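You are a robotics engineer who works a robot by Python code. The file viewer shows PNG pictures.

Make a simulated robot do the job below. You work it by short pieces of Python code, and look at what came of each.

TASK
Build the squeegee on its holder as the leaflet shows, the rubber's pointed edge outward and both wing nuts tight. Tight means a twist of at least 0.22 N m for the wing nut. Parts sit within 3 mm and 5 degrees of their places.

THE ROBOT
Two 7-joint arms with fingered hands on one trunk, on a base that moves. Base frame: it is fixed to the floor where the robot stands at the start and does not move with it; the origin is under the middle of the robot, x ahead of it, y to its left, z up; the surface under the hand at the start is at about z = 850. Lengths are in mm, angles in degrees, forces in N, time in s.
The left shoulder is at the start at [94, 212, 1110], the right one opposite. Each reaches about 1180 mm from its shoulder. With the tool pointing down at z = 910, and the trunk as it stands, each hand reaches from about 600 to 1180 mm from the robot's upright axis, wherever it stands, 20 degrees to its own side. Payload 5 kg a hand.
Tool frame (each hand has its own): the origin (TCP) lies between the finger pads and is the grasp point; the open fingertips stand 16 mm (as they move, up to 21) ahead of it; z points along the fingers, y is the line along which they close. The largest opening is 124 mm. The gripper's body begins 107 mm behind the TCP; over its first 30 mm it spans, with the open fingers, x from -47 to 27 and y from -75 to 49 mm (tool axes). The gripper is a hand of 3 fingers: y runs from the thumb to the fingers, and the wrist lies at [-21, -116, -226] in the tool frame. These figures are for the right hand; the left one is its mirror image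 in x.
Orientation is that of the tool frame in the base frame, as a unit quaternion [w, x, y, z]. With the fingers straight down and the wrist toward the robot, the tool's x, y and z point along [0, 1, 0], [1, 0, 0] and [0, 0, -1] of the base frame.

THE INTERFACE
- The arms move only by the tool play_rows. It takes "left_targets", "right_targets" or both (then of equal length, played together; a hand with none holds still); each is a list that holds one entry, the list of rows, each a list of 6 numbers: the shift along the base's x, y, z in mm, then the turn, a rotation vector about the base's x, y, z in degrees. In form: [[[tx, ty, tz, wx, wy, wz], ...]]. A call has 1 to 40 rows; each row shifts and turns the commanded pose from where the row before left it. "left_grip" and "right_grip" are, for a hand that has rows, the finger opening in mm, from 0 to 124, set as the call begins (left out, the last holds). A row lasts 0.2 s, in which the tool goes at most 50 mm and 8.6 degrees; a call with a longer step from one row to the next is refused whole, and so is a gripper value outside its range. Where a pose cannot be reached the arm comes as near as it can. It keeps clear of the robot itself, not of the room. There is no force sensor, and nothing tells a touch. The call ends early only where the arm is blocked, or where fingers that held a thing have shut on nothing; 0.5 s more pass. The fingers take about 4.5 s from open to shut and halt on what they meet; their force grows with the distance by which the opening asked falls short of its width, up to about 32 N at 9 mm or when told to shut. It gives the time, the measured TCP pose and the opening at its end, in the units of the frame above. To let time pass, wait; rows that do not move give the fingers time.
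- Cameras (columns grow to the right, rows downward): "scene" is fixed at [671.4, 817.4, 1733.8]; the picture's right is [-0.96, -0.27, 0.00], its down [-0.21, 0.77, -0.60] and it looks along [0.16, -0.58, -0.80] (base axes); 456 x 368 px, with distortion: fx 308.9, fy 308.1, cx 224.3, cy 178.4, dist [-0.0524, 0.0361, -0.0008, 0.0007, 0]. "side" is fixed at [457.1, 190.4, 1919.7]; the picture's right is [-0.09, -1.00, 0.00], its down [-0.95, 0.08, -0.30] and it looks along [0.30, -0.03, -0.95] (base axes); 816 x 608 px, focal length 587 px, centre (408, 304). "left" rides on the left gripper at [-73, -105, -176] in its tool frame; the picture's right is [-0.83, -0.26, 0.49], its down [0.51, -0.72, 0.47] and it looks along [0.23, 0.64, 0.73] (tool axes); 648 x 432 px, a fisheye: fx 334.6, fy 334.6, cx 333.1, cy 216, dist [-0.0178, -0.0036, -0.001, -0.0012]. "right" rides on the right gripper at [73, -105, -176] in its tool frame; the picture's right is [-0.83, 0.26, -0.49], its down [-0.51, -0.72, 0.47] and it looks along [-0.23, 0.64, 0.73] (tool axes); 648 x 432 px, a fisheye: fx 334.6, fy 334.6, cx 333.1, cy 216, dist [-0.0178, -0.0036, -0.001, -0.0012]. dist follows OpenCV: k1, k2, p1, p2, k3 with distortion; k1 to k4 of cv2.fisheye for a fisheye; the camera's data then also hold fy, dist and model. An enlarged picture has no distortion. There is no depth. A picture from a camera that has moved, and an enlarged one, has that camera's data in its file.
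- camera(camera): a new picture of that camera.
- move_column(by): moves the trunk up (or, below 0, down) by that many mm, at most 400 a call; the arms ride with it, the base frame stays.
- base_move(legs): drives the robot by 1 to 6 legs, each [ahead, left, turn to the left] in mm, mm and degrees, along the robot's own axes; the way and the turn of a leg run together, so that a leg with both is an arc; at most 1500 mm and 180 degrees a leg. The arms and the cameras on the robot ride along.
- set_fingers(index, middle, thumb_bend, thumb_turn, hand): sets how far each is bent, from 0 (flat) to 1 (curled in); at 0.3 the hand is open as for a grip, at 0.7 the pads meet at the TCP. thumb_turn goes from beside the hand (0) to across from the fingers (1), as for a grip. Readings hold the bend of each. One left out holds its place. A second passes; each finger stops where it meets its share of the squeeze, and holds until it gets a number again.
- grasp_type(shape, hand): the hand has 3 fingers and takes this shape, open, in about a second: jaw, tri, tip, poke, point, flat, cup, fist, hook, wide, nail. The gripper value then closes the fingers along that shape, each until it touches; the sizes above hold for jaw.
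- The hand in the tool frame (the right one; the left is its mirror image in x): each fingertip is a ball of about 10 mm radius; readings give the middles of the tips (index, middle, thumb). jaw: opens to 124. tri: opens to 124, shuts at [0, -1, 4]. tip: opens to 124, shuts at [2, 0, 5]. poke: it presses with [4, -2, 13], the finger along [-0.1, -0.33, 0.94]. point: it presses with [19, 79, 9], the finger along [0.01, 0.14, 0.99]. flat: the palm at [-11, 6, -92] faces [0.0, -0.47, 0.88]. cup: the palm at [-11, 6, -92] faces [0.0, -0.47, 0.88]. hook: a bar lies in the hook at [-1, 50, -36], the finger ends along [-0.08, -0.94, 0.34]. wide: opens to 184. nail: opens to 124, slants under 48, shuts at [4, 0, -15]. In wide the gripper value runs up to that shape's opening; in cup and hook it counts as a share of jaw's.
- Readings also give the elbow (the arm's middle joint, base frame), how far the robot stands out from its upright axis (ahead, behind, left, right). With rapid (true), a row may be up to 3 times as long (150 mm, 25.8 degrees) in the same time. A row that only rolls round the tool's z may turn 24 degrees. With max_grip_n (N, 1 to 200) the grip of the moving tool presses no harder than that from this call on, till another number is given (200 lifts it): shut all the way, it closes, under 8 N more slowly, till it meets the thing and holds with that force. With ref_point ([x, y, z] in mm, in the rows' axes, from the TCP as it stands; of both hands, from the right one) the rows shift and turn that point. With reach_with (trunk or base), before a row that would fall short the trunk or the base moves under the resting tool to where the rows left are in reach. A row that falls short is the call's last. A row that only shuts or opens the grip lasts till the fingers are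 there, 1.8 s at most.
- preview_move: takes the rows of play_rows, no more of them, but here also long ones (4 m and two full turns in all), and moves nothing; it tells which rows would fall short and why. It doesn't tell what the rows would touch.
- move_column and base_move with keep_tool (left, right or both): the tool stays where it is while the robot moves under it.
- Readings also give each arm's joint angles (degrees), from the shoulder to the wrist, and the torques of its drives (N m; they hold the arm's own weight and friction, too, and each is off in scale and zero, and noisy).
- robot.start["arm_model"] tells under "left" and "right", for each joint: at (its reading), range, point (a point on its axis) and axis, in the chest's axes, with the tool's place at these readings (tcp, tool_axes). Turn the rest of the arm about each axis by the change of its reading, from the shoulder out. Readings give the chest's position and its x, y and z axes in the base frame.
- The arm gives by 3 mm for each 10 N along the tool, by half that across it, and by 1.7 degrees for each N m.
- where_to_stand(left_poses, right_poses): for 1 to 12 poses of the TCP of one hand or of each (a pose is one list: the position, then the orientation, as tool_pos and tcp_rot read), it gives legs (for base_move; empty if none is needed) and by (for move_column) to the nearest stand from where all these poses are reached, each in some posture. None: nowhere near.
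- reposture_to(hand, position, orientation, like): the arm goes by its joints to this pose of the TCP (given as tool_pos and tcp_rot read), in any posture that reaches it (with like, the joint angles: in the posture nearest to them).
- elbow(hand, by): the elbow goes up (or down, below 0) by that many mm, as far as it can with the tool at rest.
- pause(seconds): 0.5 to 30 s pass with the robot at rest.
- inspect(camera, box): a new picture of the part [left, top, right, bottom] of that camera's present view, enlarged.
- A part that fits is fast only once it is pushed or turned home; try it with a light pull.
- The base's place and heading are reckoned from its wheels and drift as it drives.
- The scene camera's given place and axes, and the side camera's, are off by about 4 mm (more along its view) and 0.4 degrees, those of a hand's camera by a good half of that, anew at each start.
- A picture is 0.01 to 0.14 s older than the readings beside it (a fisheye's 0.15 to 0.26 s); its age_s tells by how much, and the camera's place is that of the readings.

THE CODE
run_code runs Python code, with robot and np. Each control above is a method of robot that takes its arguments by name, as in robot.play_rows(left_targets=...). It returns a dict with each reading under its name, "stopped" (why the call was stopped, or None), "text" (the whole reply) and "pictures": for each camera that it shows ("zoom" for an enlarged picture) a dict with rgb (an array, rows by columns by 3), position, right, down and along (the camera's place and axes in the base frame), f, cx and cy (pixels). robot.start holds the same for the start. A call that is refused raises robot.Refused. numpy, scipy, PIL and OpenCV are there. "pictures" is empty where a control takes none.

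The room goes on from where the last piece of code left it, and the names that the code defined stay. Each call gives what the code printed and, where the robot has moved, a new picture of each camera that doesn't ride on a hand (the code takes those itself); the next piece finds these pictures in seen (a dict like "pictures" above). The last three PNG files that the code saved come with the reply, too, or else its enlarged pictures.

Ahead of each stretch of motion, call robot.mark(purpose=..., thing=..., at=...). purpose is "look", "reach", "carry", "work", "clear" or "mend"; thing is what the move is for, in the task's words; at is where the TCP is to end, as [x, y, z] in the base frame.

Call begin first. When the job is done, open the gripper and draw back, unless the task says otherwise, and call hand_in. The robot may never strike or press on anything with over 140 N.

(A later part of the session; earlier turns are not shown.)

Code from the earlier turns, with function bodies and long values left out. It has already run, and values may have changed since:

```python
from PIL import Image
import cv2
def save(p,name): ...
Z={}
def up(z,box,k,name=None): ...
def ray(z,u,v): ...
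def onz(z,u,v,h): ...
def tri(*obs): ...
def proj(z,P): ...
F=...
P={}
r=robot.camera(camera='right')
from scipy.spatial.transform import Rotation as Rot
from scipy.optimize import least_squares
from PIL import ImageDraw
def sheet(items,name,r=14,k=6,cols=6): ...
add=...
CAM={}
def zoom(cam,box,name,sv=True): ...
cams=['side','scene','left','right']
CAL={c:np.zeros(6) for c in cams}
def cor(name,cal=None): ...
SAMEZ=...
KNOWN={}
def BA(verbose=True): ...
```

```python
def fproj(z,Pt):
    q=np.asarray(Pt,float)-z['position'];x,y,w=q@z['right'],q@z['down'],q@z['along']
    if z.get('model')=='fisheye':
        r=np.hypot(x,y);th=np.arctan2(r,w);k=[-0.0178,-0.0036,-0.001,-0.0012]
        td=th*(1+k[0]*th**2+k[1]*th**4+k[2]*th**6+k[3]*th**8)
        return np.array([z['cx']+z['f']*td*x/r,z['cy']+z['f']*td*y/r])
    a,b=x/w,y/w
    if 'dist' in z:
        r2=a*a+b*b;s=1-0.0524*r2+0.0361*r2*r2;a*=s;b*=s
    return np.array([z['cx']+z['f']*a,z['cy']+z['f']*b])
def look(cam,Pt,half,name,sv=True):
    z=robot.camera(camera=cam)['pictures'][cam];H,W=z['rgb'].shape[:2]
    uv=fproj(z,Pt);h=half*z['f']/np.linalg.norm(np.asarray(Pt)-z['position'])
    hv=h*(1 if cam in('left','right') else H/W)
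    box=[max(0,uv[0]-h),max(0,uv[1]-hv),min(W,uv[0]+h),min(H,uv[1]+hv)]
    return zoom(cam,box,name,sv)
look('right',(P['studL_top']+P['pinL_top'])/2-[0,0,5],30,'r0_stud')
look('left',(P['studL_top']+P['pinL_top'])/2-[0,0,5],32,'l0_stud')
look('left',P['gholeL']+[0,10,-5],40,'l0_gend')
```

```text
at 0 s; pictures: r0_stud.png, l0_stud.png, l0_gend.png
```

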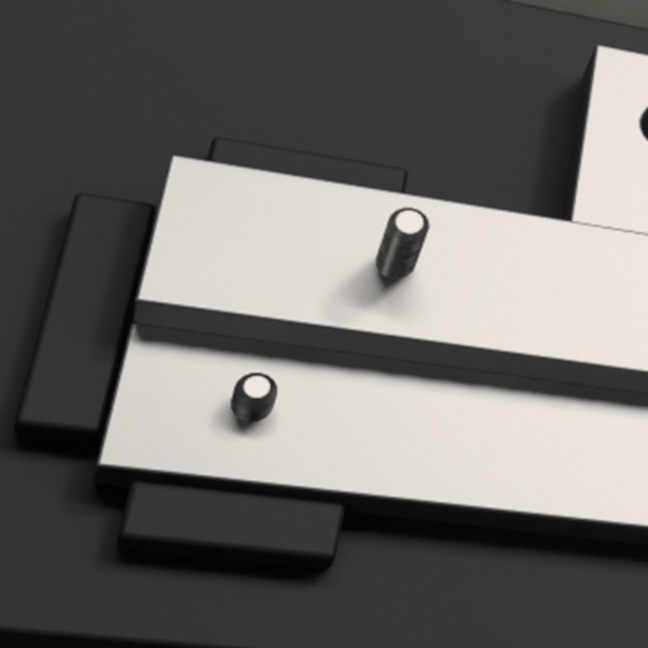

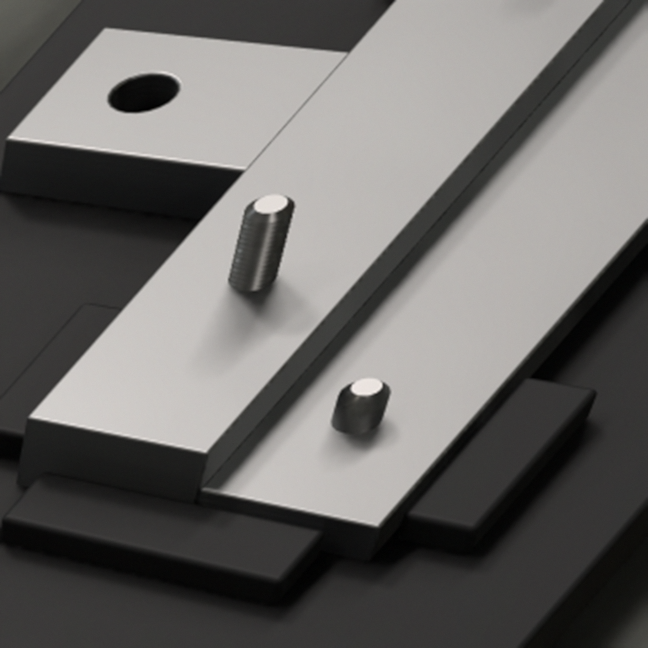

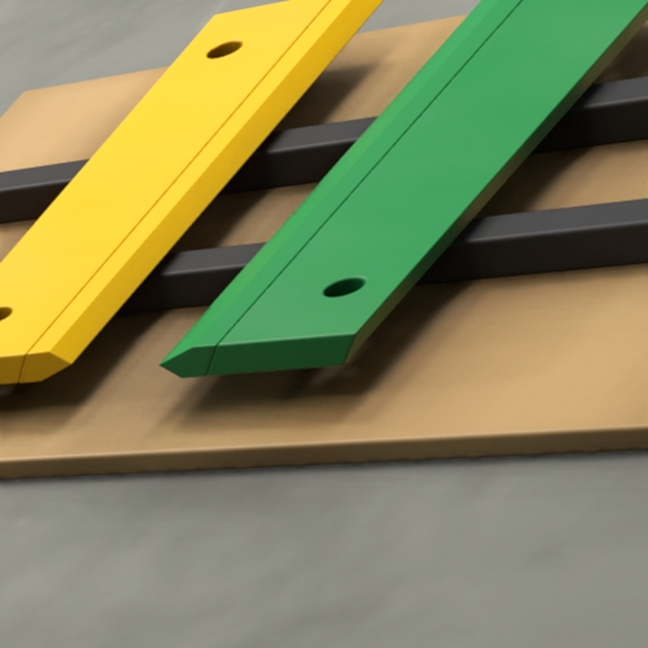

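```python
ang=np.radians(22.17);B=np.array([np.cos(ang),np.sin(ang),0]);A=np.array([-np.sin(ang),np.cos(ang),0]);UP=np.array([0,0,1.])
O=(P['studL_top']+P['studR_top'])/2;O[2]=0
def H(p): return np.array([(p-O)@A,(p-O)@B,p[2]])
for k in P: print(k,H(P[k]))
def mmpp(n,p): z=cor(n);return ((p-z['position'])@z['along'])/z['f']
def holefit(n,u,v,h,rad=6,thr=None):
    # rectify on plane z=h, find dark blob
    z=cor(n);c=onz(z,u,v,h);s=0.05;N=int(rad/s)
    g=np.arange(-N,N+1)*s;X,Y=np.meshgrid(g,g)
    pts=np.stack([c[0]+X,c[1]+Y,np.full_like(X,h)],-1);uv=proj(z,pts).astype(np.float32)
    im=cv2.remap(np.asarray(Z[n]['rgb']).astype(np.float32).max(2),uv[...,0],uv[...,1],cv2.INTER_LINEAR)
    R=np.hypot(X,Y)
    t=thr or (np.median(im[R<1.5])+np.median(im[(R>rad-1)&(R<rad)]))/2
    m=((im<t)&(R<rad)).astype(np.uint8);nl,lab=cv2.connectedComponents(m);m=lab==lab[N,N]
    p=np.array([c[0]+X[m].mean(),c[1]+Y[m].mean(),h])
    return p,2*np.sqrt(m.sum()*s*s/np.pi),proj(z,p)
for k in ['gholeL','gholeR','plhole','n1','n2','tabhole']:
    for n,u,v in F[k]: print(k,n,(u,v),*holefit(n,u,v,P[k][2],rad=7 if k=='tabhole' else 4.8 if k[0]=='n' else 6))
print(holefit('s_plate',304,206,P['plhole'][2]))
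for uv in [(59.5,237),(66,127.5),(375,124.5),(379,234.5)]: print(onz(cor('s_plate'),*uv,P['plhole'][2]))
# nut wings
print('wing n1')
for o in [[('n1',280,317),('s_n1',229.5,266),('l0_n1',235.5,370)],[('n1',329,307),('s_n1',230,221),('l0_n1',264,346)],[('n1',476,263),('s_n1',231.5,124),('l0_n1',352,273.5)],[('n1',524,250),('s_n1',232.5,92),('l0_n1',381,249)]]:
    p,e=tri(*[(cor(a),u,v) for a,u,v in (o[0],o[2])]);print(p,p-P['n1'],np.linalg.norm((p-P['n1'])[:2]),e)
print('wing n2')
for o in [[('n2',410,178),('s_n2',155,121)],[('n2',402,219),('s_n2',183,136)],[('n2',377,347),('s_n2',279,181)],[('n2',370,388),('s_n2',306,195)]]:
    p,e=tri(*[(cor(a),u,v) for a,u,v in o]);d=p-P['n2'];print(p,d,np.linalg.norm(d[:2]),np.degrees(np.arctan2(d[1],d[0])),e)
```

```text
studL_top [ 40.03  -0.   894.5 ]
studR_top [-40.03   0.   894.5 ]
pinL_top [ 56.15 -24.02 877.9 ]
pinR_top [-55.98 -23.95 877.9 ]
tabhole [  0.09  36.96 875.04]
backL [ 74.91  12.71 878.81]
backR [-74.78  12.64 878.82]
stepL [ 74.86 -12.67 878.8 ]
stepR [-74.64 -12.76 878.81]
frontL [ 74.8  -36.94 870.8 ]
frontR [-74.78 -36.73 870.83]
gholeL [-243.71   24.92  872.12]
gholeR [-355.96   24.96  872.12]
gbackL [-224.34   14.29  872.1 ]
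gbackR [-374.38   14.18  872.13]
gtipL [-224.93   51.3   868.25]
gtipR [-374.95   51.32  868.25]
n1 [344.96  53.7  858.48]
n2 [447.91 387.54 858.48]
plhole [530.54 223.27 857.26]
plc1 [539.49 258.61 857.26]
plc2 [490.12 253.55 857.25]
gholeL g (200.5, 424.5) [ 909.51 -150.79  872.12] 7.254609333494669 [200.12 424.69]
gholeL s_g (248.5, 293) [ 909.56 -150.91  872.12] 7.097585687221164 [248.27 292.76]
gholeL l0_h (434, 76) [ 910.17 -151.25  872.12] 6.4820448144285745 [433.81  76.23]
gholeL l0_g (270, 545.5) [ 910.18 -151.28  872.12] 6.274183901062305 [269.97 544.92]
gholeR g (639, 210) [ 951.89 -254.66  872.12] 7.2163354536543105 [638.36 210.13]
gholeR s_g (206.5, 81.5) [ 951.99 -254.89  872.12] 7.060940268333046 [206.48  81.68]
gholeR l0_g (343.5, 462.5) [ 952.41 -254.79  872.12] 6.225289442497956 [343.   462.23]
plhole pl (280, 323) [801.3  640.93 857.26] 7.401427660406497 [280.45 322.35]
plhole s_plate (134, 207.5) [801.27 640.79 857.26] 7.677125668229659 [133.49 207.15]
n1 n1 (418, 302) [713.9  405.28 858.48] 6.5562616657863115 [417.75 302.65]
n1 s_n1 (229, 190) [714.06 405.13 858.48] 6.615709285501534 [228.79 190.04]
n1 l0_n1 (321.5, 332) [714.26 405.07 858.48] 6.426315012002213 [321.14 331.58]
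n1 r0_n1 (200, 322.5) [714.12 405.15 858.48] 6.557960713689276 [199.87 322.38]
n2 n2 (416, 311) [984.42 626.45 858.48] 6.596918040952749 [415.79 310.85]
n2 s_n2 (243, 174) [984.32 626.46 858.48] 6.575169103641552 [243.23 174.05]
tabhole h (305, 135) [828.75  79.51 875.04] 9.555979287776104 [304.92 134.79]
tabhole s_h (129.5, 185) [828.85  79.45 875.04] 9.200788783065239 [129.46 185.19]
tabhole r0_h (401, 230) [828.7   79.41 875.04] 9.281047263116141 [401.09 229.79]
tabhole l0_h (176.5, 339) [828.97  79.25 875.04] 8.731460407049882 [176.26 338.65]
(array([724.46, 618.66, 857.26]), np.float64(7.6309639350781024), array([303.32, 205.76]))
[830.35 662.5  857.26]
[844.27 615.22 857.26]
[700.85 573.68 857.26]
[687.16 621.28 857.26]
wing n1
[710.97 421.68 867.82] [-3.09 16.55  9.33] 16.834759679144412 [0.34, 0.34]
[711.56 414.95 869.31] [-2.51  9.82 10.83] 10.135366783598979 [0.1, 0.1]
[716.04 395.17 869.01] [ 1.97 -9.95 10.53] 10.147800141511361 [0.03, 0.03]
[717.18 388.61 869.65] [  3.11 -16.52  11.16] 16.805843791044563 [0.05, 0.05]
wing n2
[1000.83  624.07  868.34] [16.45 -2.37  9.85] 16.619388970593512 -8.192736110182334 [0.07, 0.07]
[994.64 625.13 867.93] [10.27 -1.31  9.45] 10.34857982748398 -7.279675584743575 [0.15, 0.15]
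[974.13 627.83 868.12] [-10.25   1.39   9.64] 10.345616165613079 172.26358426030438 [0.12, 0.12]
[968.2  628.77 867.61] [-16.18   2.33   9.13] 16.35065689600583 171.80270339656508 [0.09, 0.09]
at 0 s; pictures: none, as the robot has not moved
```

```python
S=robot.start
def pose(r,h):
    q=r[h+'_tcp_rot'];return np.array(r[h+'_tool_pos'],float),Rot.from_quat([q[1],q[2],q[3],q[0]]).as_matrix()
pR,RR=pose(S,'right');pL,RL=pose(S,'left')
look('scene',pR+RR@[0,0,-60],140,'s_rh')
look('scene',pR+RR@[0,71,-15],50,'s_rf')
look('right',pR+RR@[0,-72,-15],50,'r_th')
```

```text
at 0 s; pictures: s_rh.png, s_rf.png, r_th.png
```

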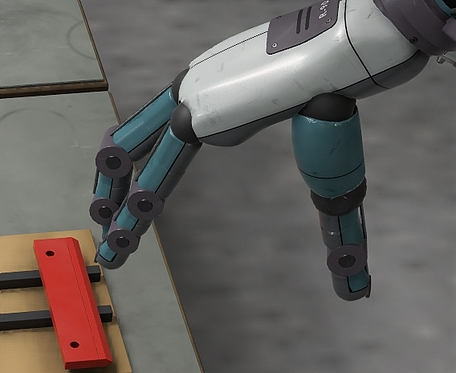

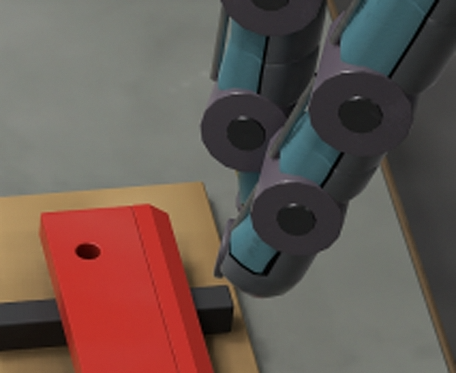

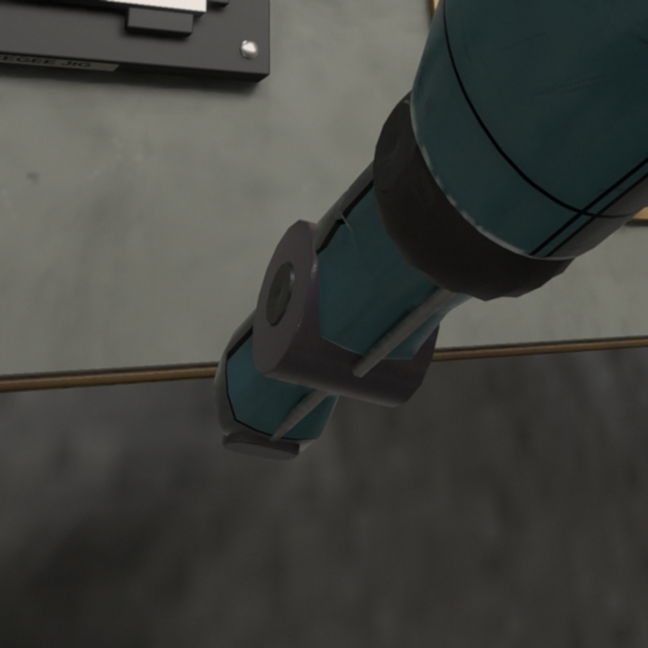

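```python
zoom('scene',[100,90,260,275],'s_leaf')
zoom('side',[140,60,450,330],'leaf')
look('scene',P['plc1'],25,'s_plc')
```

```text
at 0 s; pictures: s_leaf.png, leaf.png, s_plc.png
```

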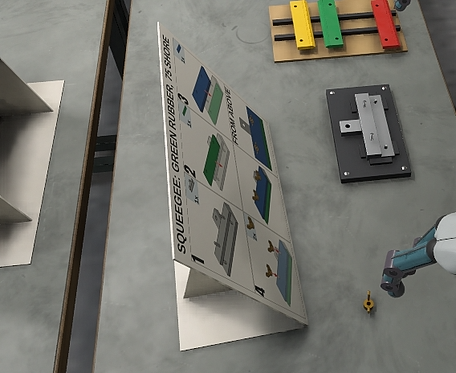

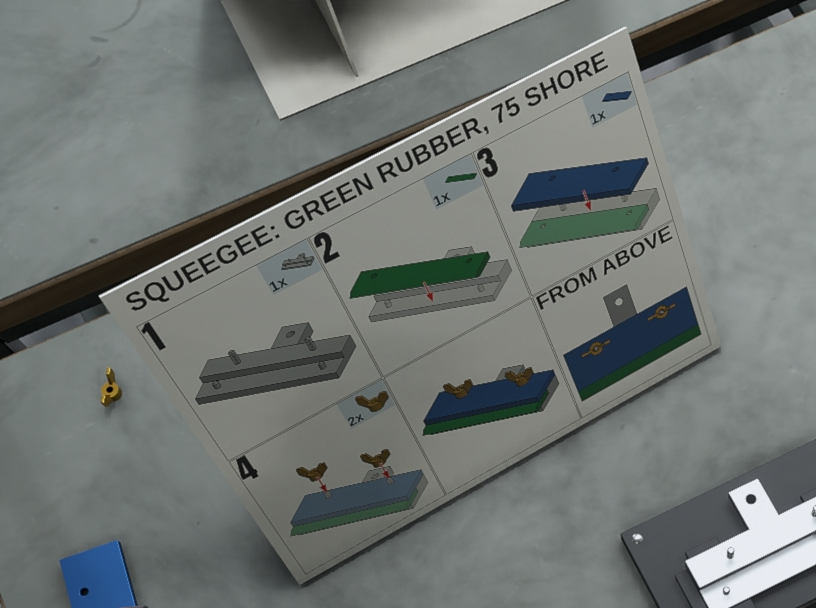

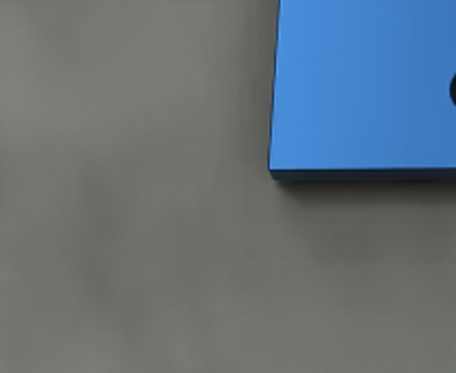

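```python
LEAF={}
for k,o in {'TL':[('leaf',101,298),('s_leaf',174,260)],'TR':[('leaf',626,28),('s_leaf',157.5,21)],'BL':[('leaf',301,584),('s_leaf',307,324)]}.items():
    p,e=tri(*[(cor(a),u,v) for a,u,v in o]);LEAF[k]=p;print(k,p,H(p),e)
LEAF['BR']=onz(cor('leaf'),720,348,LEAF['BL'][2]);print(LEAF['BR'],H(LEAF['BR']))
print('foot',onz(cor('s_leaf'),180,350,852))
z=cor('s_plc');c=onz(z,269,168,857.26);print(c,[proj(z,c-[0,0,t]) for t in (5,6,7,8)])
z=cor('pl');c=P['plc2'];print([proj(z,c-[0,0,t]) for t in (5,6,7,8)])
z=cor('l0_n1');c=P['n1'];print([proj(z,c-[0,0,t]) for t in (0,7,8,9,10)],mmpp('l0_n1',c))
z=robot.start['pictures']['side'];Z['side0']=z;CAM['side0']='side'
for uv in [(197,543),(81,235),(765,245),(592,15)]: p=onz(cor('side0'),*uv,850);print('table',p,H(p))
AM=S['arm_model']
def fk(h,q):
    m=AM[h];R=np.eye(3);t=np.zeros(3);pts=[]
    for i in range(7):
        a=np.array(m['axis'][i]);p=np.array(m['point'][i]);pts.append(R@p+t)
        th=np.radians(q[i]-m['at'][i]);a=a/np.linalg.norm(a);K=np.array([[0,-a[2],a[1]],[a[2],0,-a[0]],[-a[1],a[0],0]])
        Ri=np.eye(3)+np.sin(th)*K+(1-np.cos(th))*K@K
        t=R@(p-Ri@p)+t;R=R@Ri
    return R@np.array(m['tcp'])+t,R@np.array(m['tool_axes']).T,pts
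CP=np.array(S['chest position']);CR=np.array(S['chest axes']).T
p,R,pts=fk('right',S['right_joint angles']);print(CP+CR@p,CR@R,[CP+CR@x for x in pts])
def Ryaw(y,tilt=0):
    # tool y along base angle y, z down; tilt>0 raises the wrist toward over the TCP
    R0=np.array([[0,1,0],[1,0,0],[0,0,-1.]]).T
    return Rot.from_euler('z',y,degrees=True).as_matrix()@Rot.from_euler('y',tilt,degrees=True).as_matrix()@R0
def quat(R):
    q=Rot.from_matrix(R).as_quat();return [float(q[3]),float(q[0]),float(q[1]),float(q[2])]
print(robot.preview_move(right_targets=[[[240,-180,-220,0,0,22]]])['text'])
```

```text
TL [ 927.32  531.09 1110.99] [ 381.14  298.71 1110.99] [0.53, 0.53]
TR [1116.95  156.31 1114.05] [ -37.49  332.91 1114.05] [0.53, 0.53]
BL [794.15 461.35 853.12] [366.8  149.08 853.12] [0.88, 0.88]
[980.88  88.98 853.12] [-48.5  181.49 853.12]
foot [963.8  549.44 852.  ]
[830.98 662.39 857.26] [array([272.13, 174.45]), array([272.76, 175.77]), array([273.39, 177.08]), array([274.02, 178.39])]
[array([387.41, 173.67]), array([388.78, 174.77]), array([390.15, 175.87]), array([391.52, 176.96])]
[array([321.36, 332.54]), array([330.8 , 347.65]), array([332.13, 349.78]), array([333.46, 351.9 ]), array([334.78, 354.01])] 0.18290057468368773
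table [405.94 548.39 850.  ] [ 593.9  -177.58  850.  ]
table [996.95 789.9  850.  ] [594.54 460.87 850.  ]
table [ 859.2  -559.73  850.  ] [-603.33 -175.99  850.  ]
table [1449.84 -321.78  850.  ] [-605.85  460.77  850.  ]
[ 700.33  -19.07 1095.71] [[-0.  1. -0.]
 [ 1.  0. -0.]
 [-0. -0. -1.]] [array([  95.79, -129.1 , 1110.84]), array([  95.79, -212.8 , 1110.84]), array([ 222.69, -277.3 , 1092.85]), array([ 534.69, -402.41, 1070.85]), array([ 574.77, -289.43, 1153.88]), array([ 584.75,  -40.37, 1321.31]), array([ 617.83,  -40.37, 1277.39])]
every row is in reach
right fingertips at the last pose, as now bent (base frame): [[1002.0, -163.0, 871.0], [1012.0, -186.0, 870.0], [872.0, -225.0, 873.0]]
at 0 s; pictures: scene, side
```

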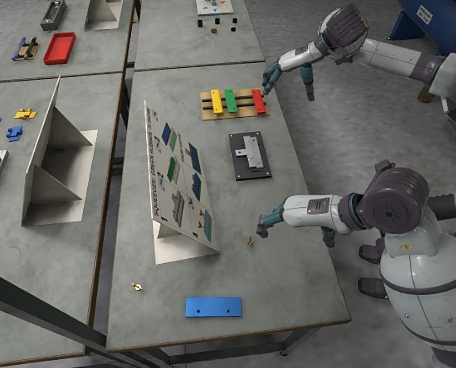

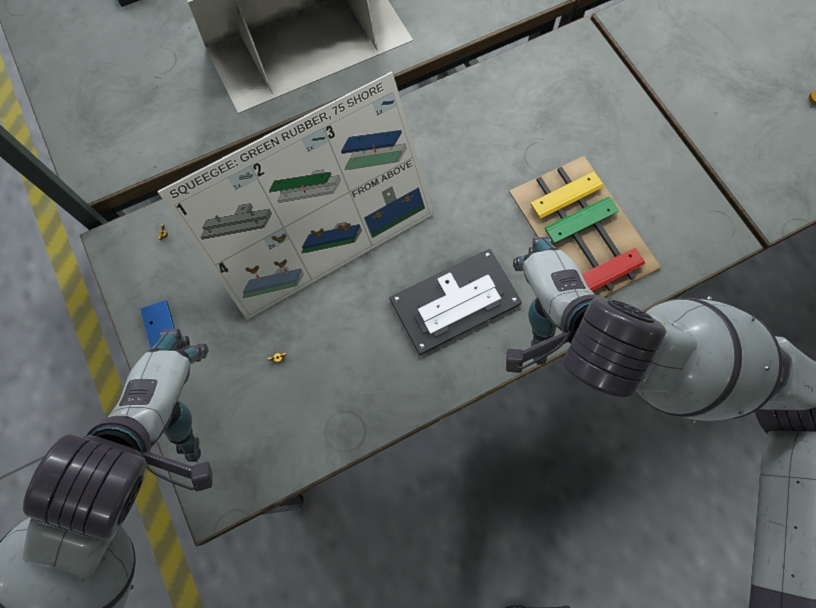

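```python
def pv(h,rows):
    return robot.preview_move(**{h+'_targets':[[list(map(float,r)) for r in rows]]})['text']
G=(P['gholeL']+P['gholeR'])/2+B*7.8
PLC=np.array([765.7,618.2,857.3])
for h,p0,nm,T in [('right',pR,'rubber',G+[0,0,2]),('right',pR,'holder',O+[0,0,890]),('left',pL,'holder',O+[0,0,890]),('left',pL,'plate',PLC+[0,0,8]),('left',pL,'n2',P['n2']+[0,0,8])]:
    for sg in (1,-1):
        rows=[list(T-p0)+[0,0,0]]+[[0,0,0,0,0,10*sg]]*36
        print(h,nm,sg,pv(h,rows)[:420].split('\n')[0]);
```

```text
right rubber 1 right hand would fall short: row 14, 15, 16, 17, 18, 19, 20, 21, 22, 23, 24, 25, 26, 27, 28, 29, 30, 31, 32, 33, 34, 35, 36, 37 (row 14: the arm is stretched; short by 2.0 mm and 10.0 degrees; another posture of the arm reaches the last pose; with reach_with the robot looks for a place from which the rows are in reach)
right rubber -1 right hand would fall short: row 16, 17, 18, 19, 20, 21, 22, 23, 24, 25, 26, 27, 28, 29, 30, 31, 32, 33, 34, 35, 36 (row 16: joint 3, 6 at its end (1 is at the shoulder); short by 1.0 mm and 10.0 degrees; another posture of the arm reaches the last pose; with reach_with the robot looks for a place from which the rows are in reach)
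right holder 1 right hand would fall short: row 24, 25, 26, 27, 28, 29, 30, 31, 32, 33, 34, 35, 36, 37 (row 24: joint 6, 7 at its end (1 is at the shoulder); short by 1.0 mm and 5.0 degrees; another posture of the arm reaches the last pose; with reach_with the robot looks for a place from which the rows are in reach)
right holder -1 right hand would fall short: row 15, 16, 17, 18, 19, 20, 21, 22, 23, 24, 25, 26, 27, 28, 29, 30, 31, 32, 33 (row 15: joint 3, 7 at its end (1 is at the shoulder); short by 3.0 mm and 6.0 degrees; another posture of the arm reaches the last pose; with reach_with the robot looks for a place from which the rows are in reach)
left holder 1 left hand would fall short: row 7, 8, 9, 10, 11, 12, 13, 14, 15, 16, 17, 18, 19, 20, 21, 22, 23, 24 (row 7: the arm would meet the other arm; short by 1.0 mm and 11.0 degrees; another posture of the arm reaches the last pose; with reach_with the robot looks for a place from which the rows are in reach)
left holder -1 left hand would fall short: row 24, 25, 26, 27, 28, 29, 30, 31, 32, 33, 34, 35, 36, 37 (row 24: the arm would meet the other arm; short by 1.0 mm and 10.0 degrees; another posture of the arm reaches the last pose; with reach_with the robot looks for a place from which the rows are in reach)
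left plate 1 left hand would fall short: row 20, 21, 22, 23, 24, 25, 26, 27, 28, 29, 30, 31, 32, 33, 34, 35, 36, 37 (row 20: joint 3, 7 at its end (1 is at the shoulder); short by 2.0 mm and 6.0 degrees; another posture of the arm reaches the last pose; with reach_with the robot looks for a place from which the rows are in reach)
left plate -1 left hand would fall short: row 18, 19, 20, 21, 22, 23, 24, 25, 26, 27, 28, 29, 30, 31, 32, 33, 34, 35, 36, 37 (row 18: joint 6, 7 at its end (1 is at the shoulder); short by 2.0 mm and 6.0 degrees; another posture of the arm reaches the last pose; with reach_with the robot looks for a place from which the rows are in reach)
left n2 1 left hand would fall short: row 11, 12, 13, 14, 15, 16, 17, 18, 19, 20, 21, 22, 23, 24, 25, 26, 27, 28, 29, 30, 31, 32, 33, 34, 35 (row 11: the arm is stretched; short by 1.0 mm and 7.0 degrees; another posture of the arm reaches the last pose; with reach_with the robot looks for a place from which the rows are in reach)
left n2 -1 left hand would fall short: row 4, 5, 6, 7, 8, 9, 10, 11, 12, 13, 14, 15, 16, 17, 18, 19, 20, 21, 22, 23, 24, 25, 26, 27, 28 (row 4: the arm is stretched; short by 3.0 mm and 7.0 degrees; another posture of the arm reaches the last pose; with reach_with the robot looks for a place from which the rows are in reach)
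at 0 s; pictures: scene, side
```

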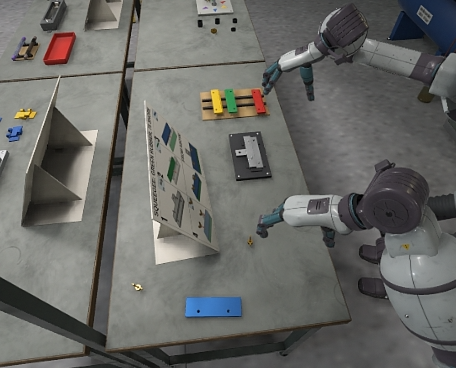

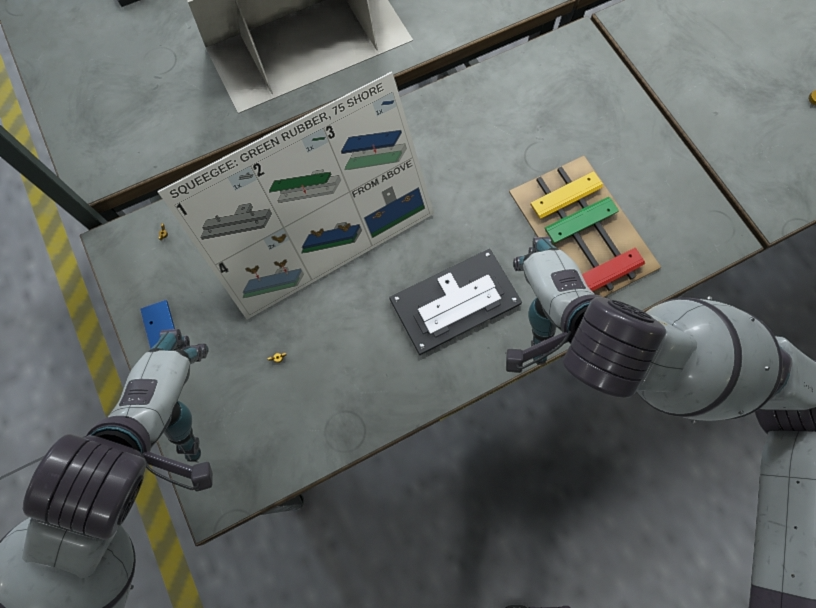

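```python
for k,o in {'stopL_a':[('h',31,410),('r0_stud',76,195),('l0_stud',3,520)],'stopL_b':[('h',111,554),('r0_stud',17,424),('l0_stud',279,583)],
 'front_stop':[('h',210,585),('r0_stud',119,541),('l0_stud',472,530)]}.items():
    p,e=tri(*[(cor(a),u,v) for a,u,v in o]);print(k,H(p),e)
zoom('side',[500,145,680,305],'rack',sv=False)
for k,o in {'board':[('rack',101,175),('s_rub',44,279),('l0_h',167,154)],'board2':[('rack',386,41),('s_rub',28.5,120)],'rail':[('rack',205,128),('s_rub',45,212)]}.items():
    p,e=tri(*[(cor(a),u,v) for a,u,v in o]);print(k,H(p),e)
CMD={'left':[pL.copy(),Ryaw(0)],'right':[pR.copy(),Ryaw(0)]};YAW={'left':0.,'right':0.}
LAST=dict(S);LOG=[]
from scipy.interpolate import PchipInterpolator
def plan(h,wps,vmax=42,wmax=8.2,ramp=3,R_end=None):
    # wps: list of (pos,yaw); flowing path, eased at both ends
    pts=np.array([list(CMD[h][0])+[YAW[h]]]+[list(p)+[y] for p,y in wps],float)
    d=np.diff(pts,axis=0);seg=np.maximum(np.maximum(np.linalg.norm(d[:,:3],axis=1)/vmax,np.abs(d[:,3])/wmax),1e-3)
    f=PchipInterpolator(np.r_[0,np.cumsum(seg)],pts);s=np.linspace(0,seg.sum(),2000);q=f(s);d=np.diff(q,axis=0)
    t=np.r_[0,np.cumsum(np.maximum(np.linalg.norm(d[:,:3],axis=1)/vmax,np.abs(d[:,3])/wmax))]
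    n=1
    while True:
        w=np.minimum(1,np.minimum(np.arange(1,n+1),np.arange(n,0,-1))/ramp)
        if w.sum()>=t[-1]:break
        n+=1
    q=f(np.interp(np.r_[0,np.cumsum(w)]/w.sum()*t[-1],t,s));q[0]=pts[0];q[-1]=pts[-1];d=np.diff(q,axis=0)
    return [[*map(float,x[:3]),0.,0.,float(x[3])] for x in d]
def show(h,r=None):
    r=r or LAST;p,R=pose(r,h)
    e=Rot.from_matrix(R@CMD[h][1].T).as_rotvec(degrees=True)
    print(h,'t',r['time'],'pos',p,'cmd',CMD[h][0],'yaw',round(YAW[h],2),'roterr',e,'gap',r[h+'_finger_gap'],'stopped',r['stopped'])
    print('  tips',r[h+'_fingertips'],'bend',r[h+'_bend'],'\n  q',r[h+'_joint angles'],'tq',r[h+'_joint torques'],'elbow',r[h+'_elbow'],'chest',r['chest position'])
def note(r):
    global LAST
    LAST={k:v for k,v in r.items() if k!='pictures'};LOG.append(LAST);return r
def play(rows,grip=None,**kw):
    # rows: dict hand->rows
    n=max(len(v) for v in rows.values());rows={h:list(v)+[[0.]*6]*(n-len(v)) for h,v in rows.items()}
    for i in range(0,n,40):
        a={h+'_targets':[[list(map(float,x)) for x in v[i:i+40]]] for h,v in rows.items()}
        if grip and i==0: a.update({h+'_grip':float(g) for h,g in grip.items()})
        r=note(robot.play_rows(**a,**kw))
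        for h,v in rows.items():
            for x in v[i:i+40]:
                dR=Rot.from_rotvec(x[3:],degrees=True).as_matrix()
                CMD[h][0]=CMD[h][0]+x[:3];CMD[h][1]=dR@CMD[h][1];YAW[h]+=x[5]
        if r['stopped']: print('STOPPED',r['text']);break
    return r
G=(P['gholeL']+P['gholeR'])/2
print(G,H(G))
rows=plan('right',[(G+B*8.5+[0,0,55],-67.83)]);print(len(rows));print(pv('right',rows))
```

```text
stopL_a [ 86.99   8.15 869.19] [0.08, 0.16, 0.24]
stopL_b [ 86.62 -30.75 868.77] [0.19, 0.36, 0.2]
front_stop [ 69.82 -47.11 868.81] [0.27, 0.53, 0.79]
board [-210.59  158.46  853.15] [0.33, 0.45, 0.45]
board2 [-390.29  158.12  853.86] [0.15, 0.15]
rail [-269.45  153.1   864.1 ] [0.22, 0.22]
[ 930.75 -202.85  872.12] [-299.83   24.94  872.12]
11
every row is in reach
right fingertips at the last pose, as now bent (base frame): [[974.0, -261.0, 923.0], [951.0, -271.0, 922.0], [911.0, -132.0, 925.0]]
at 0 s; pictures: scene, side, 057_zoom.png
```

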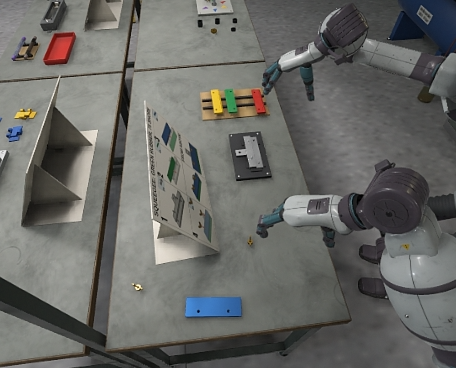

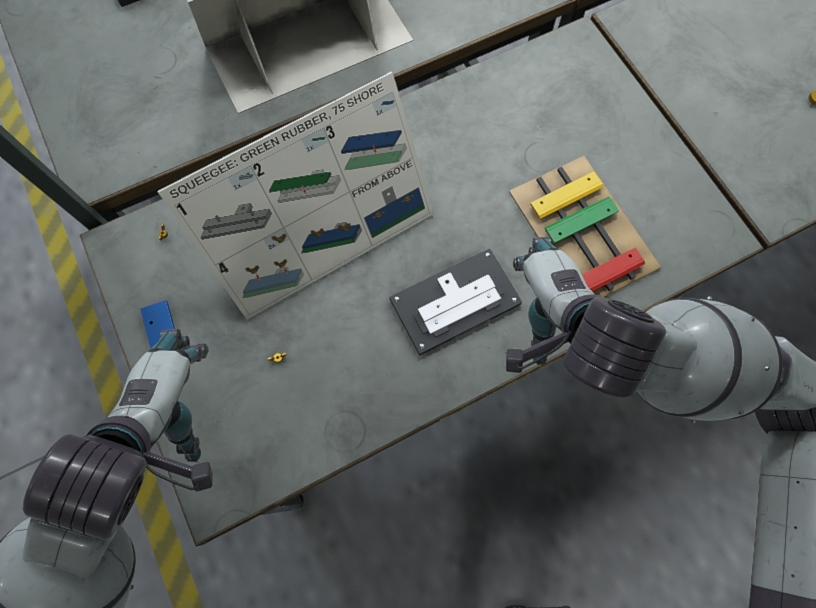

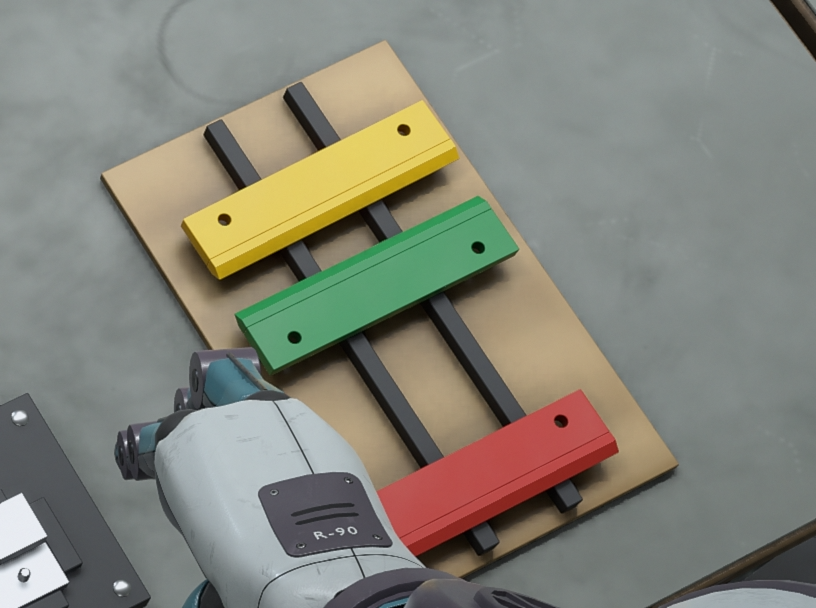

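```python
Tg=G+B*8.5
robot.mark(purpose='reach',thing='green rubber',at=[float(Tg[0]),float(Tg[1]),868.])
r=note(robot.grasp_type(shape='wide',hand='right'));show('right')
r=play({'right':plan('right',[(Tg+[0,0,40],-67.83)])},grip={'right':166});show('right')
print(r['text']);print(r['pictures'].keys())
z=robot.camera(camera='right')['pictures']['right'];save(z,'right.png')
look('right',Tg,110,'r1_g')
look('scene',Tg+[0,0,20],120,'s1_g')
```

```text
right t 0.9 pos [ 698.8  -18.4 1095.7] cmd [ 698.8  -18.4 1095.6] yaw 0.0 roterr [ 0.    0.   -0.16] gap 181.7 stopped None
  tips [[8.8, 99.9, -17.1], [-16.0, 98.2, -14.7], [2.1, -102.7, -18.1]] bend [0.15, 0.18, 0.0, 1.0] 
  q [116.9, 26.7, -52.3, 114.4, 56.4, -115.2, 66.4] tq [36.64, -6.51, 10.91, 0.37, -1.54, 0.64, 0.44] elbow [534.1, -399.8, 1072.0] chest [79.4, -1.1, 1122.3]
right t 3.7 pos [ 940.1 -197.1  912.9] cmd [ 938.62 -199.64  912.12] yaw -67.83 roterr [ 0.25 -0.07 -0.16] gap 166.2 stopped None
  tips [[8.9, 92.4, -10.1], [-16.0, 93.3, -10.0], [0.2, -94.8, -9.9]] bend [0.2, 0.21, 0.0, 1.0] 
  q [125.1, 25.6, -86.7, 71.0, 54.1, -106.3, 107.2] tq [47.31, -7.99, 11.44, 1.43, -1.67, -0.28, 0.37] elbow [539.3, -384.9, 1118.4] chest [79.0, -1.2, 1122.8]
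time: 3.7
left_tool_pos: [605.0, 475.3, 1098.8]
left_tcp_rot: [-0.001, 0.707, 0.708, 0.0]
left_finger_gap: 123.3
left_shape: jaw
left_bend: [0.3, 0.3, 0.3, 0.97]
left_fingertips: [[-8.9, 71.1, 4.6], [16.4, 70.9, 4.3], [-0.4, -72.2, 2.3]]
left_joint angles: [74.9, 75.3, -2.0, 118.8, 77.6, -97.9, 28.6]
left_joint torques: [20.59, 23.8, 14.79, -0.44, -0.54, 1.43, 0.35]
left_elbow: [198.1, 674.2, 1037.6]
right_tool_pos: [940.1, -197.1, 912.9]
right_tcp_rot: [-0.002, 0.982, 0.191, 0.001]
right_finger_gap: 166.2
right_shape: wide
right_bend: [0.2, 0.21, 0.0, 1.0]
right_fingertips: [[8.9, 92.4, -10.1], [-16.0, 93.3, -10.0], [0.2, -94.8, -9.9]]
right_joint angles: [125.1, 25.6, -86.7, 71.0, 54.1, -106.3, 107.2]
right_joint torques: [47.31, -7.99, 11.44, 1.43, -1.67, -0.28, 0.37]
right_elbow: [539.3, -384.9, 1118.4]
right joints allow a turn about the tool's z of: [60.0, -180.0]
trunk travel left (down, up): [-300.0, 263.0]
robot x, y, heading: [-3.1, 1.0, -0.0]
stands out: [997.0, 294.0, 763.0, 470.0]
chest position: [79.0, -1.2, 1122.8]
chest axes: [[0.8199, 0.0, -0.5725], [0.0, 1.0, 0.0001], [0.5725, -0.0001, 0.8199]]
dict_keys([])
at 4 s; pictures: scene, side, right.png, r1_g.png, s1_g.png
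```

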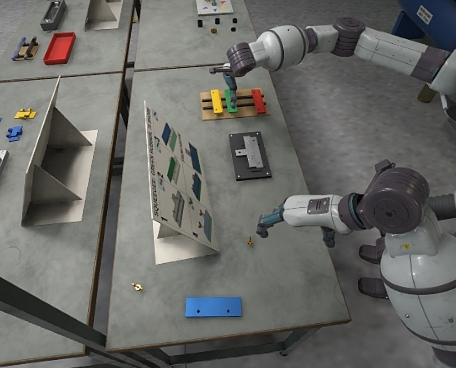

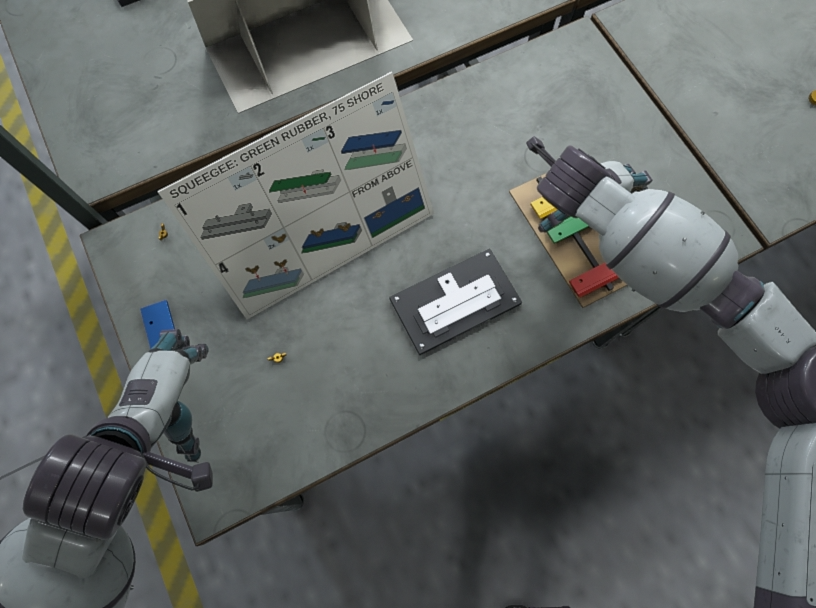

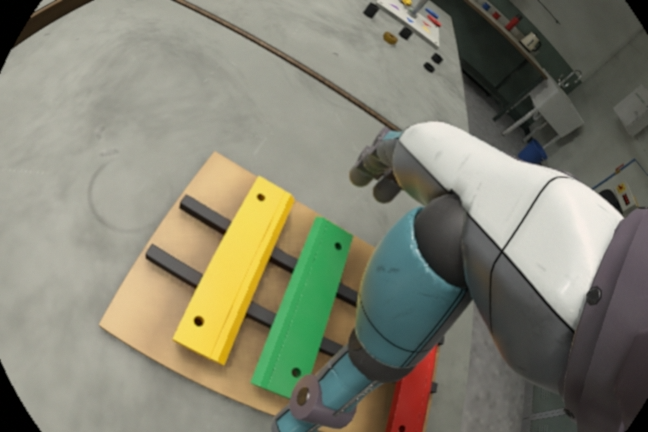

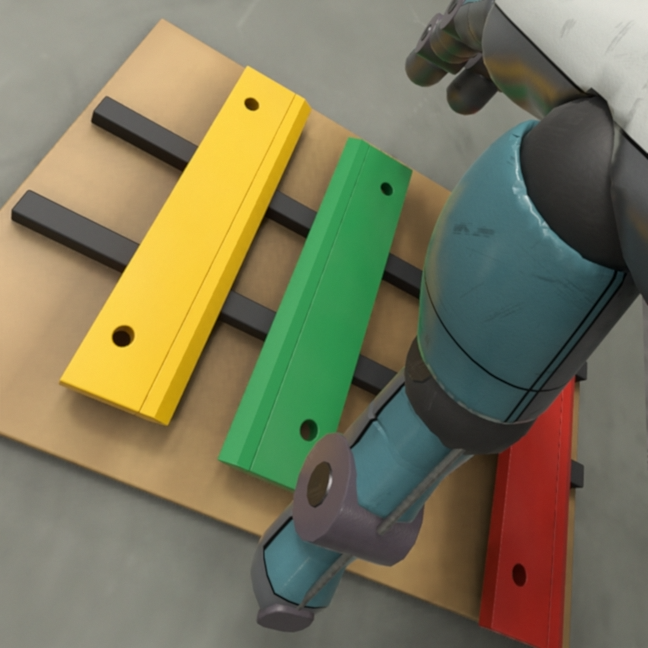

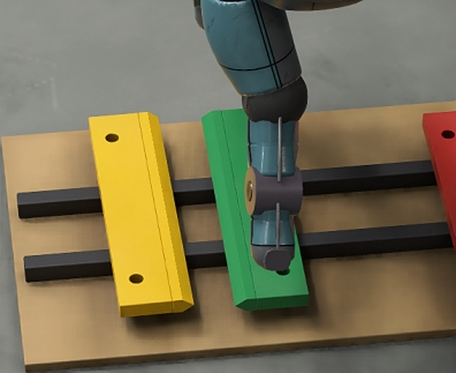

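```python
z=cor('r1_g');print(proj(z,P['gholeL']),proj(z,P['gholeR']))
F['gholeL'].append(('r1_g',*holefit('r1_g',308.5,429.5,872.1)[2]));F['gholeR'].append(('r1_g',*holefit('r1_g',386.5,188.5,872.1)[2]))
F['gtipL'].append(('r1_g',219,459));F['gtipR'].append(('r1_g',348,139));F['gbackR'].append(('r1_g',411.5,170.5))
print(F['gholeL'][-1],F['gholeR'][-1])
def camT(z):
    T=np.eye(4);T[:3,:3]=np.stack([z['right'],z['down'],z['along']],1);T[:3,3]=z['position'];return T
def toT(p,R):
    T=np.eye(4);T[:3,:3]=R;T[:3,3]=p;return T
MOUNT={'right':np.linalg.inv(toT(pR,RR))@camT(Z['r0_h']),'left':np.linalg.inv(toT(pL,RL))@camT(Z['l0_h'])}
print(MOUNT)
def toolat(n): return camT(Z[n])@np.linalg.inv(MOUNT[CAM[n]])
print(toolat('r1_g'))
BA()
```

```text
[312.47 426.19] [388.29 187.93]
('r1_g', np.float64(308.2358752961135), np.float64(429.5193094698193)) ('r1_g', np.float64(386.09626968225086), np.float64(188.4516541539248))
{'right': array([[  -0.83,   -0.51,   -0.23,   73.  ],
       [   0.26,   -0.72,    0.64, -104.71],
       [  -0.49,    0.47,    0.73, -175.2 ],
       [   0.  ,    0.  ,    0.  ,    1.  ]]), 'left': array([[  -0.83,    0.51,    0.23,  -74.4 ],
       [  -0.26,   -0.72,    0.64, -104.45],
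       [   0.49,    0.47,    0.73, -176.06],
       [   0.  ,    0.  ,    0.  ,    1.  ]])}
[[   0.93    0.37    0.    940.03]
 [   0.37   -0.93    0.   -195.04]
 [   0.     -0.     -1.    913.78]
 [   0.      0.      0.      1.  ]]
side [-0.13 -0.53  1.03  0.13  0.18 -0.04] [1.59 1.82 1.55 0.1  0.08 0.07]
scene [-1.77 -0.69  9.58 -0.36 -0.55 -0.01] [1.93 1.47 2.01 0.07 0.09 0.09]
left [-2.    1.26  0.47 -0.13 -0.13  0.09] [1.01 1.02 1.21 0.1  0.09 0.07]
right [ 1.33 -0.37  0.82  0.05 -0.13  0.01] [0.81 0.85 1.06 0.11 0.09 0.08]
studL_top [780.57 103.16 894.3 ] [0.56 0.59 1.38]
studR_top [810.85  29.08 894.3 ] [0.51 0.54 1.38]
pinL_top [752.25 109.01 877.7 ] [0.57 0.6  1.39]
pinR_top [794.72   5.26 877.69] [0.51 0.53 1.39]
tabhole [829.89  80.18 874.86] [0.58 0.59 1.45]
backL [779.15 140.25 878.61] [0.6  0.63 1.38]
backR [835.69   1.7  878.63] [0.51 0.53 1.39]
stepL [755.68 130.62 878.61] [0.58 0.62 1.39]
stepR [812.13  -7.77 878.62] [0.5  0.52 1.39]
frontL [733.25 121.39 870.59] [0.59 0.61 1.4 ]
frontR [790.   -16.96 870.61] [0.5  0.52 1.4 ]
gholeL [ 910.96 -149.98  871.87] [0.45 0.47 1.46]
gholeR [ 953.48 -253.95  871.87] [0.47 0.54 1.46]
gbackL [ 893.79 -136.1   871.85] [0.46 0.48 1.46]
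gbackR [ 950.53 -275.03  871.87] [0.47 0.55 1.46]
gtipL [ 928.18 -122.57  868.17] [0.47 0.48 1.47]
gtipR [ 984.89 -261.29  868.17] [0.51 0.58 1.47]
n1 [714.95 405.7  858.42] [0.87 0.96 1.46]
n2 [985.01 627.24 858.42] [1.32 1.34 1.46]
plhole [801.71 641.58 857.19] [1.2  1.35 1.57]
plc1 [831.03 663.22 857.19] [1.24 1.4  1.57]
plc2 [845.03 615.62 857.17] [1.2  1.31 1.57]
rms 0.625177660396574 2.394863478675666
at 4 s; pictures: none, as the robot has not moved
```

```python
for i in range(3):
    for h in ['right','left']:
        z=robot.camera(camera=h)['pictures'][h];T=camT(z)@np.linalg.inv(MOUNT[h]);print(h,z['position'],T[:3,3],Rot.from_matrix(T[:3,:3]@CMD[h][1].T).as_rotvec(degrees=True))
print(Z['r1_g']['position'])
r=robot.preview_move(right_targets=[[[0,0,0,0,0,0]]]);print(r.keys(),r['text'])
look('right',Tg,110,'r1b_g')
z=cor('r1b_g')
for k in ['gholeL','gholeR']: uv=proj(z,P[k]);print(uv,holefit('r1b_g',*uv,P[k][2]),P[k])
```

```text
right [ 968.5  -71.4 1089.5] [ 940.03 -195.04  913.78] [ 0.23 -0.08 -0.29]
left [ 500.9  400.5 1274.9] [ 605.05  475.35 1098.86] [0.1  0.06 0.08]
right [ 968.5  -71.4 1089.5] [ 940.03 -195.04  913.78] [ 0.23 -0.08 -0.29]
left [ 500.9  400.5 1274.9] [ 605.05  475.35 1098.86] [0.1  0.06 0.08]
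right [ 968.5  -71.4 1089.5] [ 940.03 -195.04  913.78] [ 0.23 -0.08 -0.29]
left [ 500.9  400.5 1274.9] [ 605.05  475.35 1098.86] [0.1  0.06 0.08]
[ 968.5  -71.4 1089.5]
dict_keys(['stopped', 'text', 'every row is in reach', 'right fingertips at the last pose, as now bent (base frame)', 'pictures']) every row is in reach
right fingertips at the last pose, as now bent (base frame): [[982.0, -281.0, 922.0], [959.0, -291.0, 922.0], [903.0, -111.0, 922.0]]
[308.49 429.36] (array([ 910.99, -149.88,  871.87]), np.float64(7.010041385687649), array([308.25, 429.52])) [ 910.96 -149.98  871.87]
[385.66 189.08] (array([ 953.55, -254.43,  871.87]), np.float64(6.661738836951213), array([386.09, 188.44])) [ 953.48 -253.95  871.87]
at 4 s; pictures: scene, side, r1b_g.png
```

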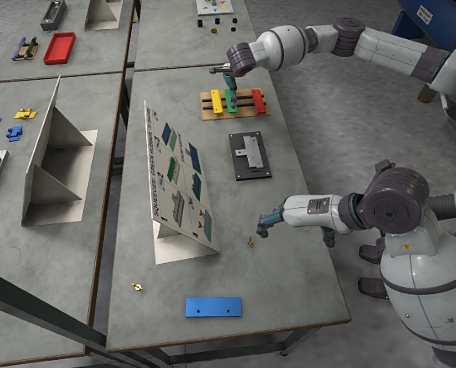

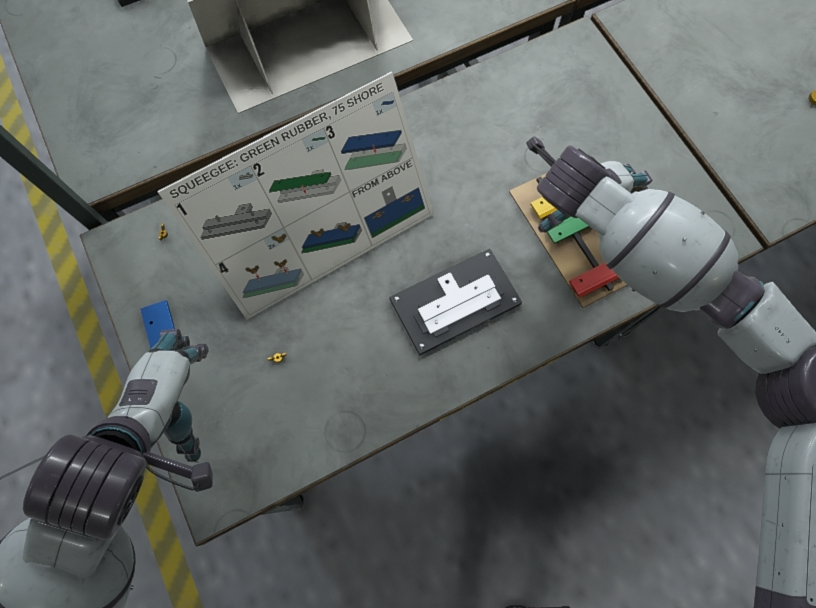

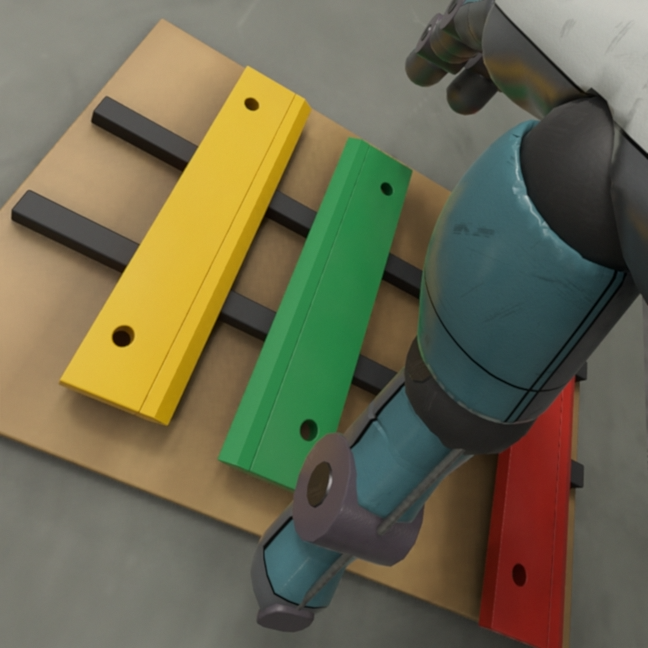

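```python
for h,sx in(('right',1),('left',-1)): MOUNT[h][:3,3]=[73*sx,-105,-176]
O=(P['studL_top']+P['studR_top'])/2;O[2]=0
G=(P['gholeL']+P['gholeR'])/2
T=np.array([939.5,-202.0,866.0])
r=play({'right':plan('right',[(T,-67.7)],vmax=14,ramp=2)},grip={'right':161});show('right')
look('right',G,100,'r2_g');print(toolat('r2_g'))
look('scene',G+[0,0,10],100,'s2_g')
look('left',G+[0,0,10],100,'l2_g')
```

```text
right t 5.2 pos [ 940.8 -202.   866.3] cmd [ 939.5 -202.   866. ] yaw -67.7 roterr [ 0.22  0.04 -0.26] gap 161.2 stopped None
  tips [[7.8, 89.7, -8.7], [-16.5, 90.2, -8.2], [0.1, -90.6, -9.9]] bend [0.22, 0.22, 0.0, 1.0] 
  q [122.5, 26.0, -88.1, 71.0, 53.0, -103.5, 108.6] tq [47.01, -7.06, 11.78, 2.03, -1.67, -0.36, 0.49] elbow [539.3, -389.6, 1092.6] chest [78.6, -0.6, 1123.4]
[[   0.93    0.37   -0.    940.85]
 [   0.37   -0.93    0.   -200.9 ]
 [   0.     -0.     -1.    866.58]
 [   0.      0.      0.      1.  ]]
at 5 s; pictures: scene, side, r2_g.png, s2_g.png, l2_g.png
```

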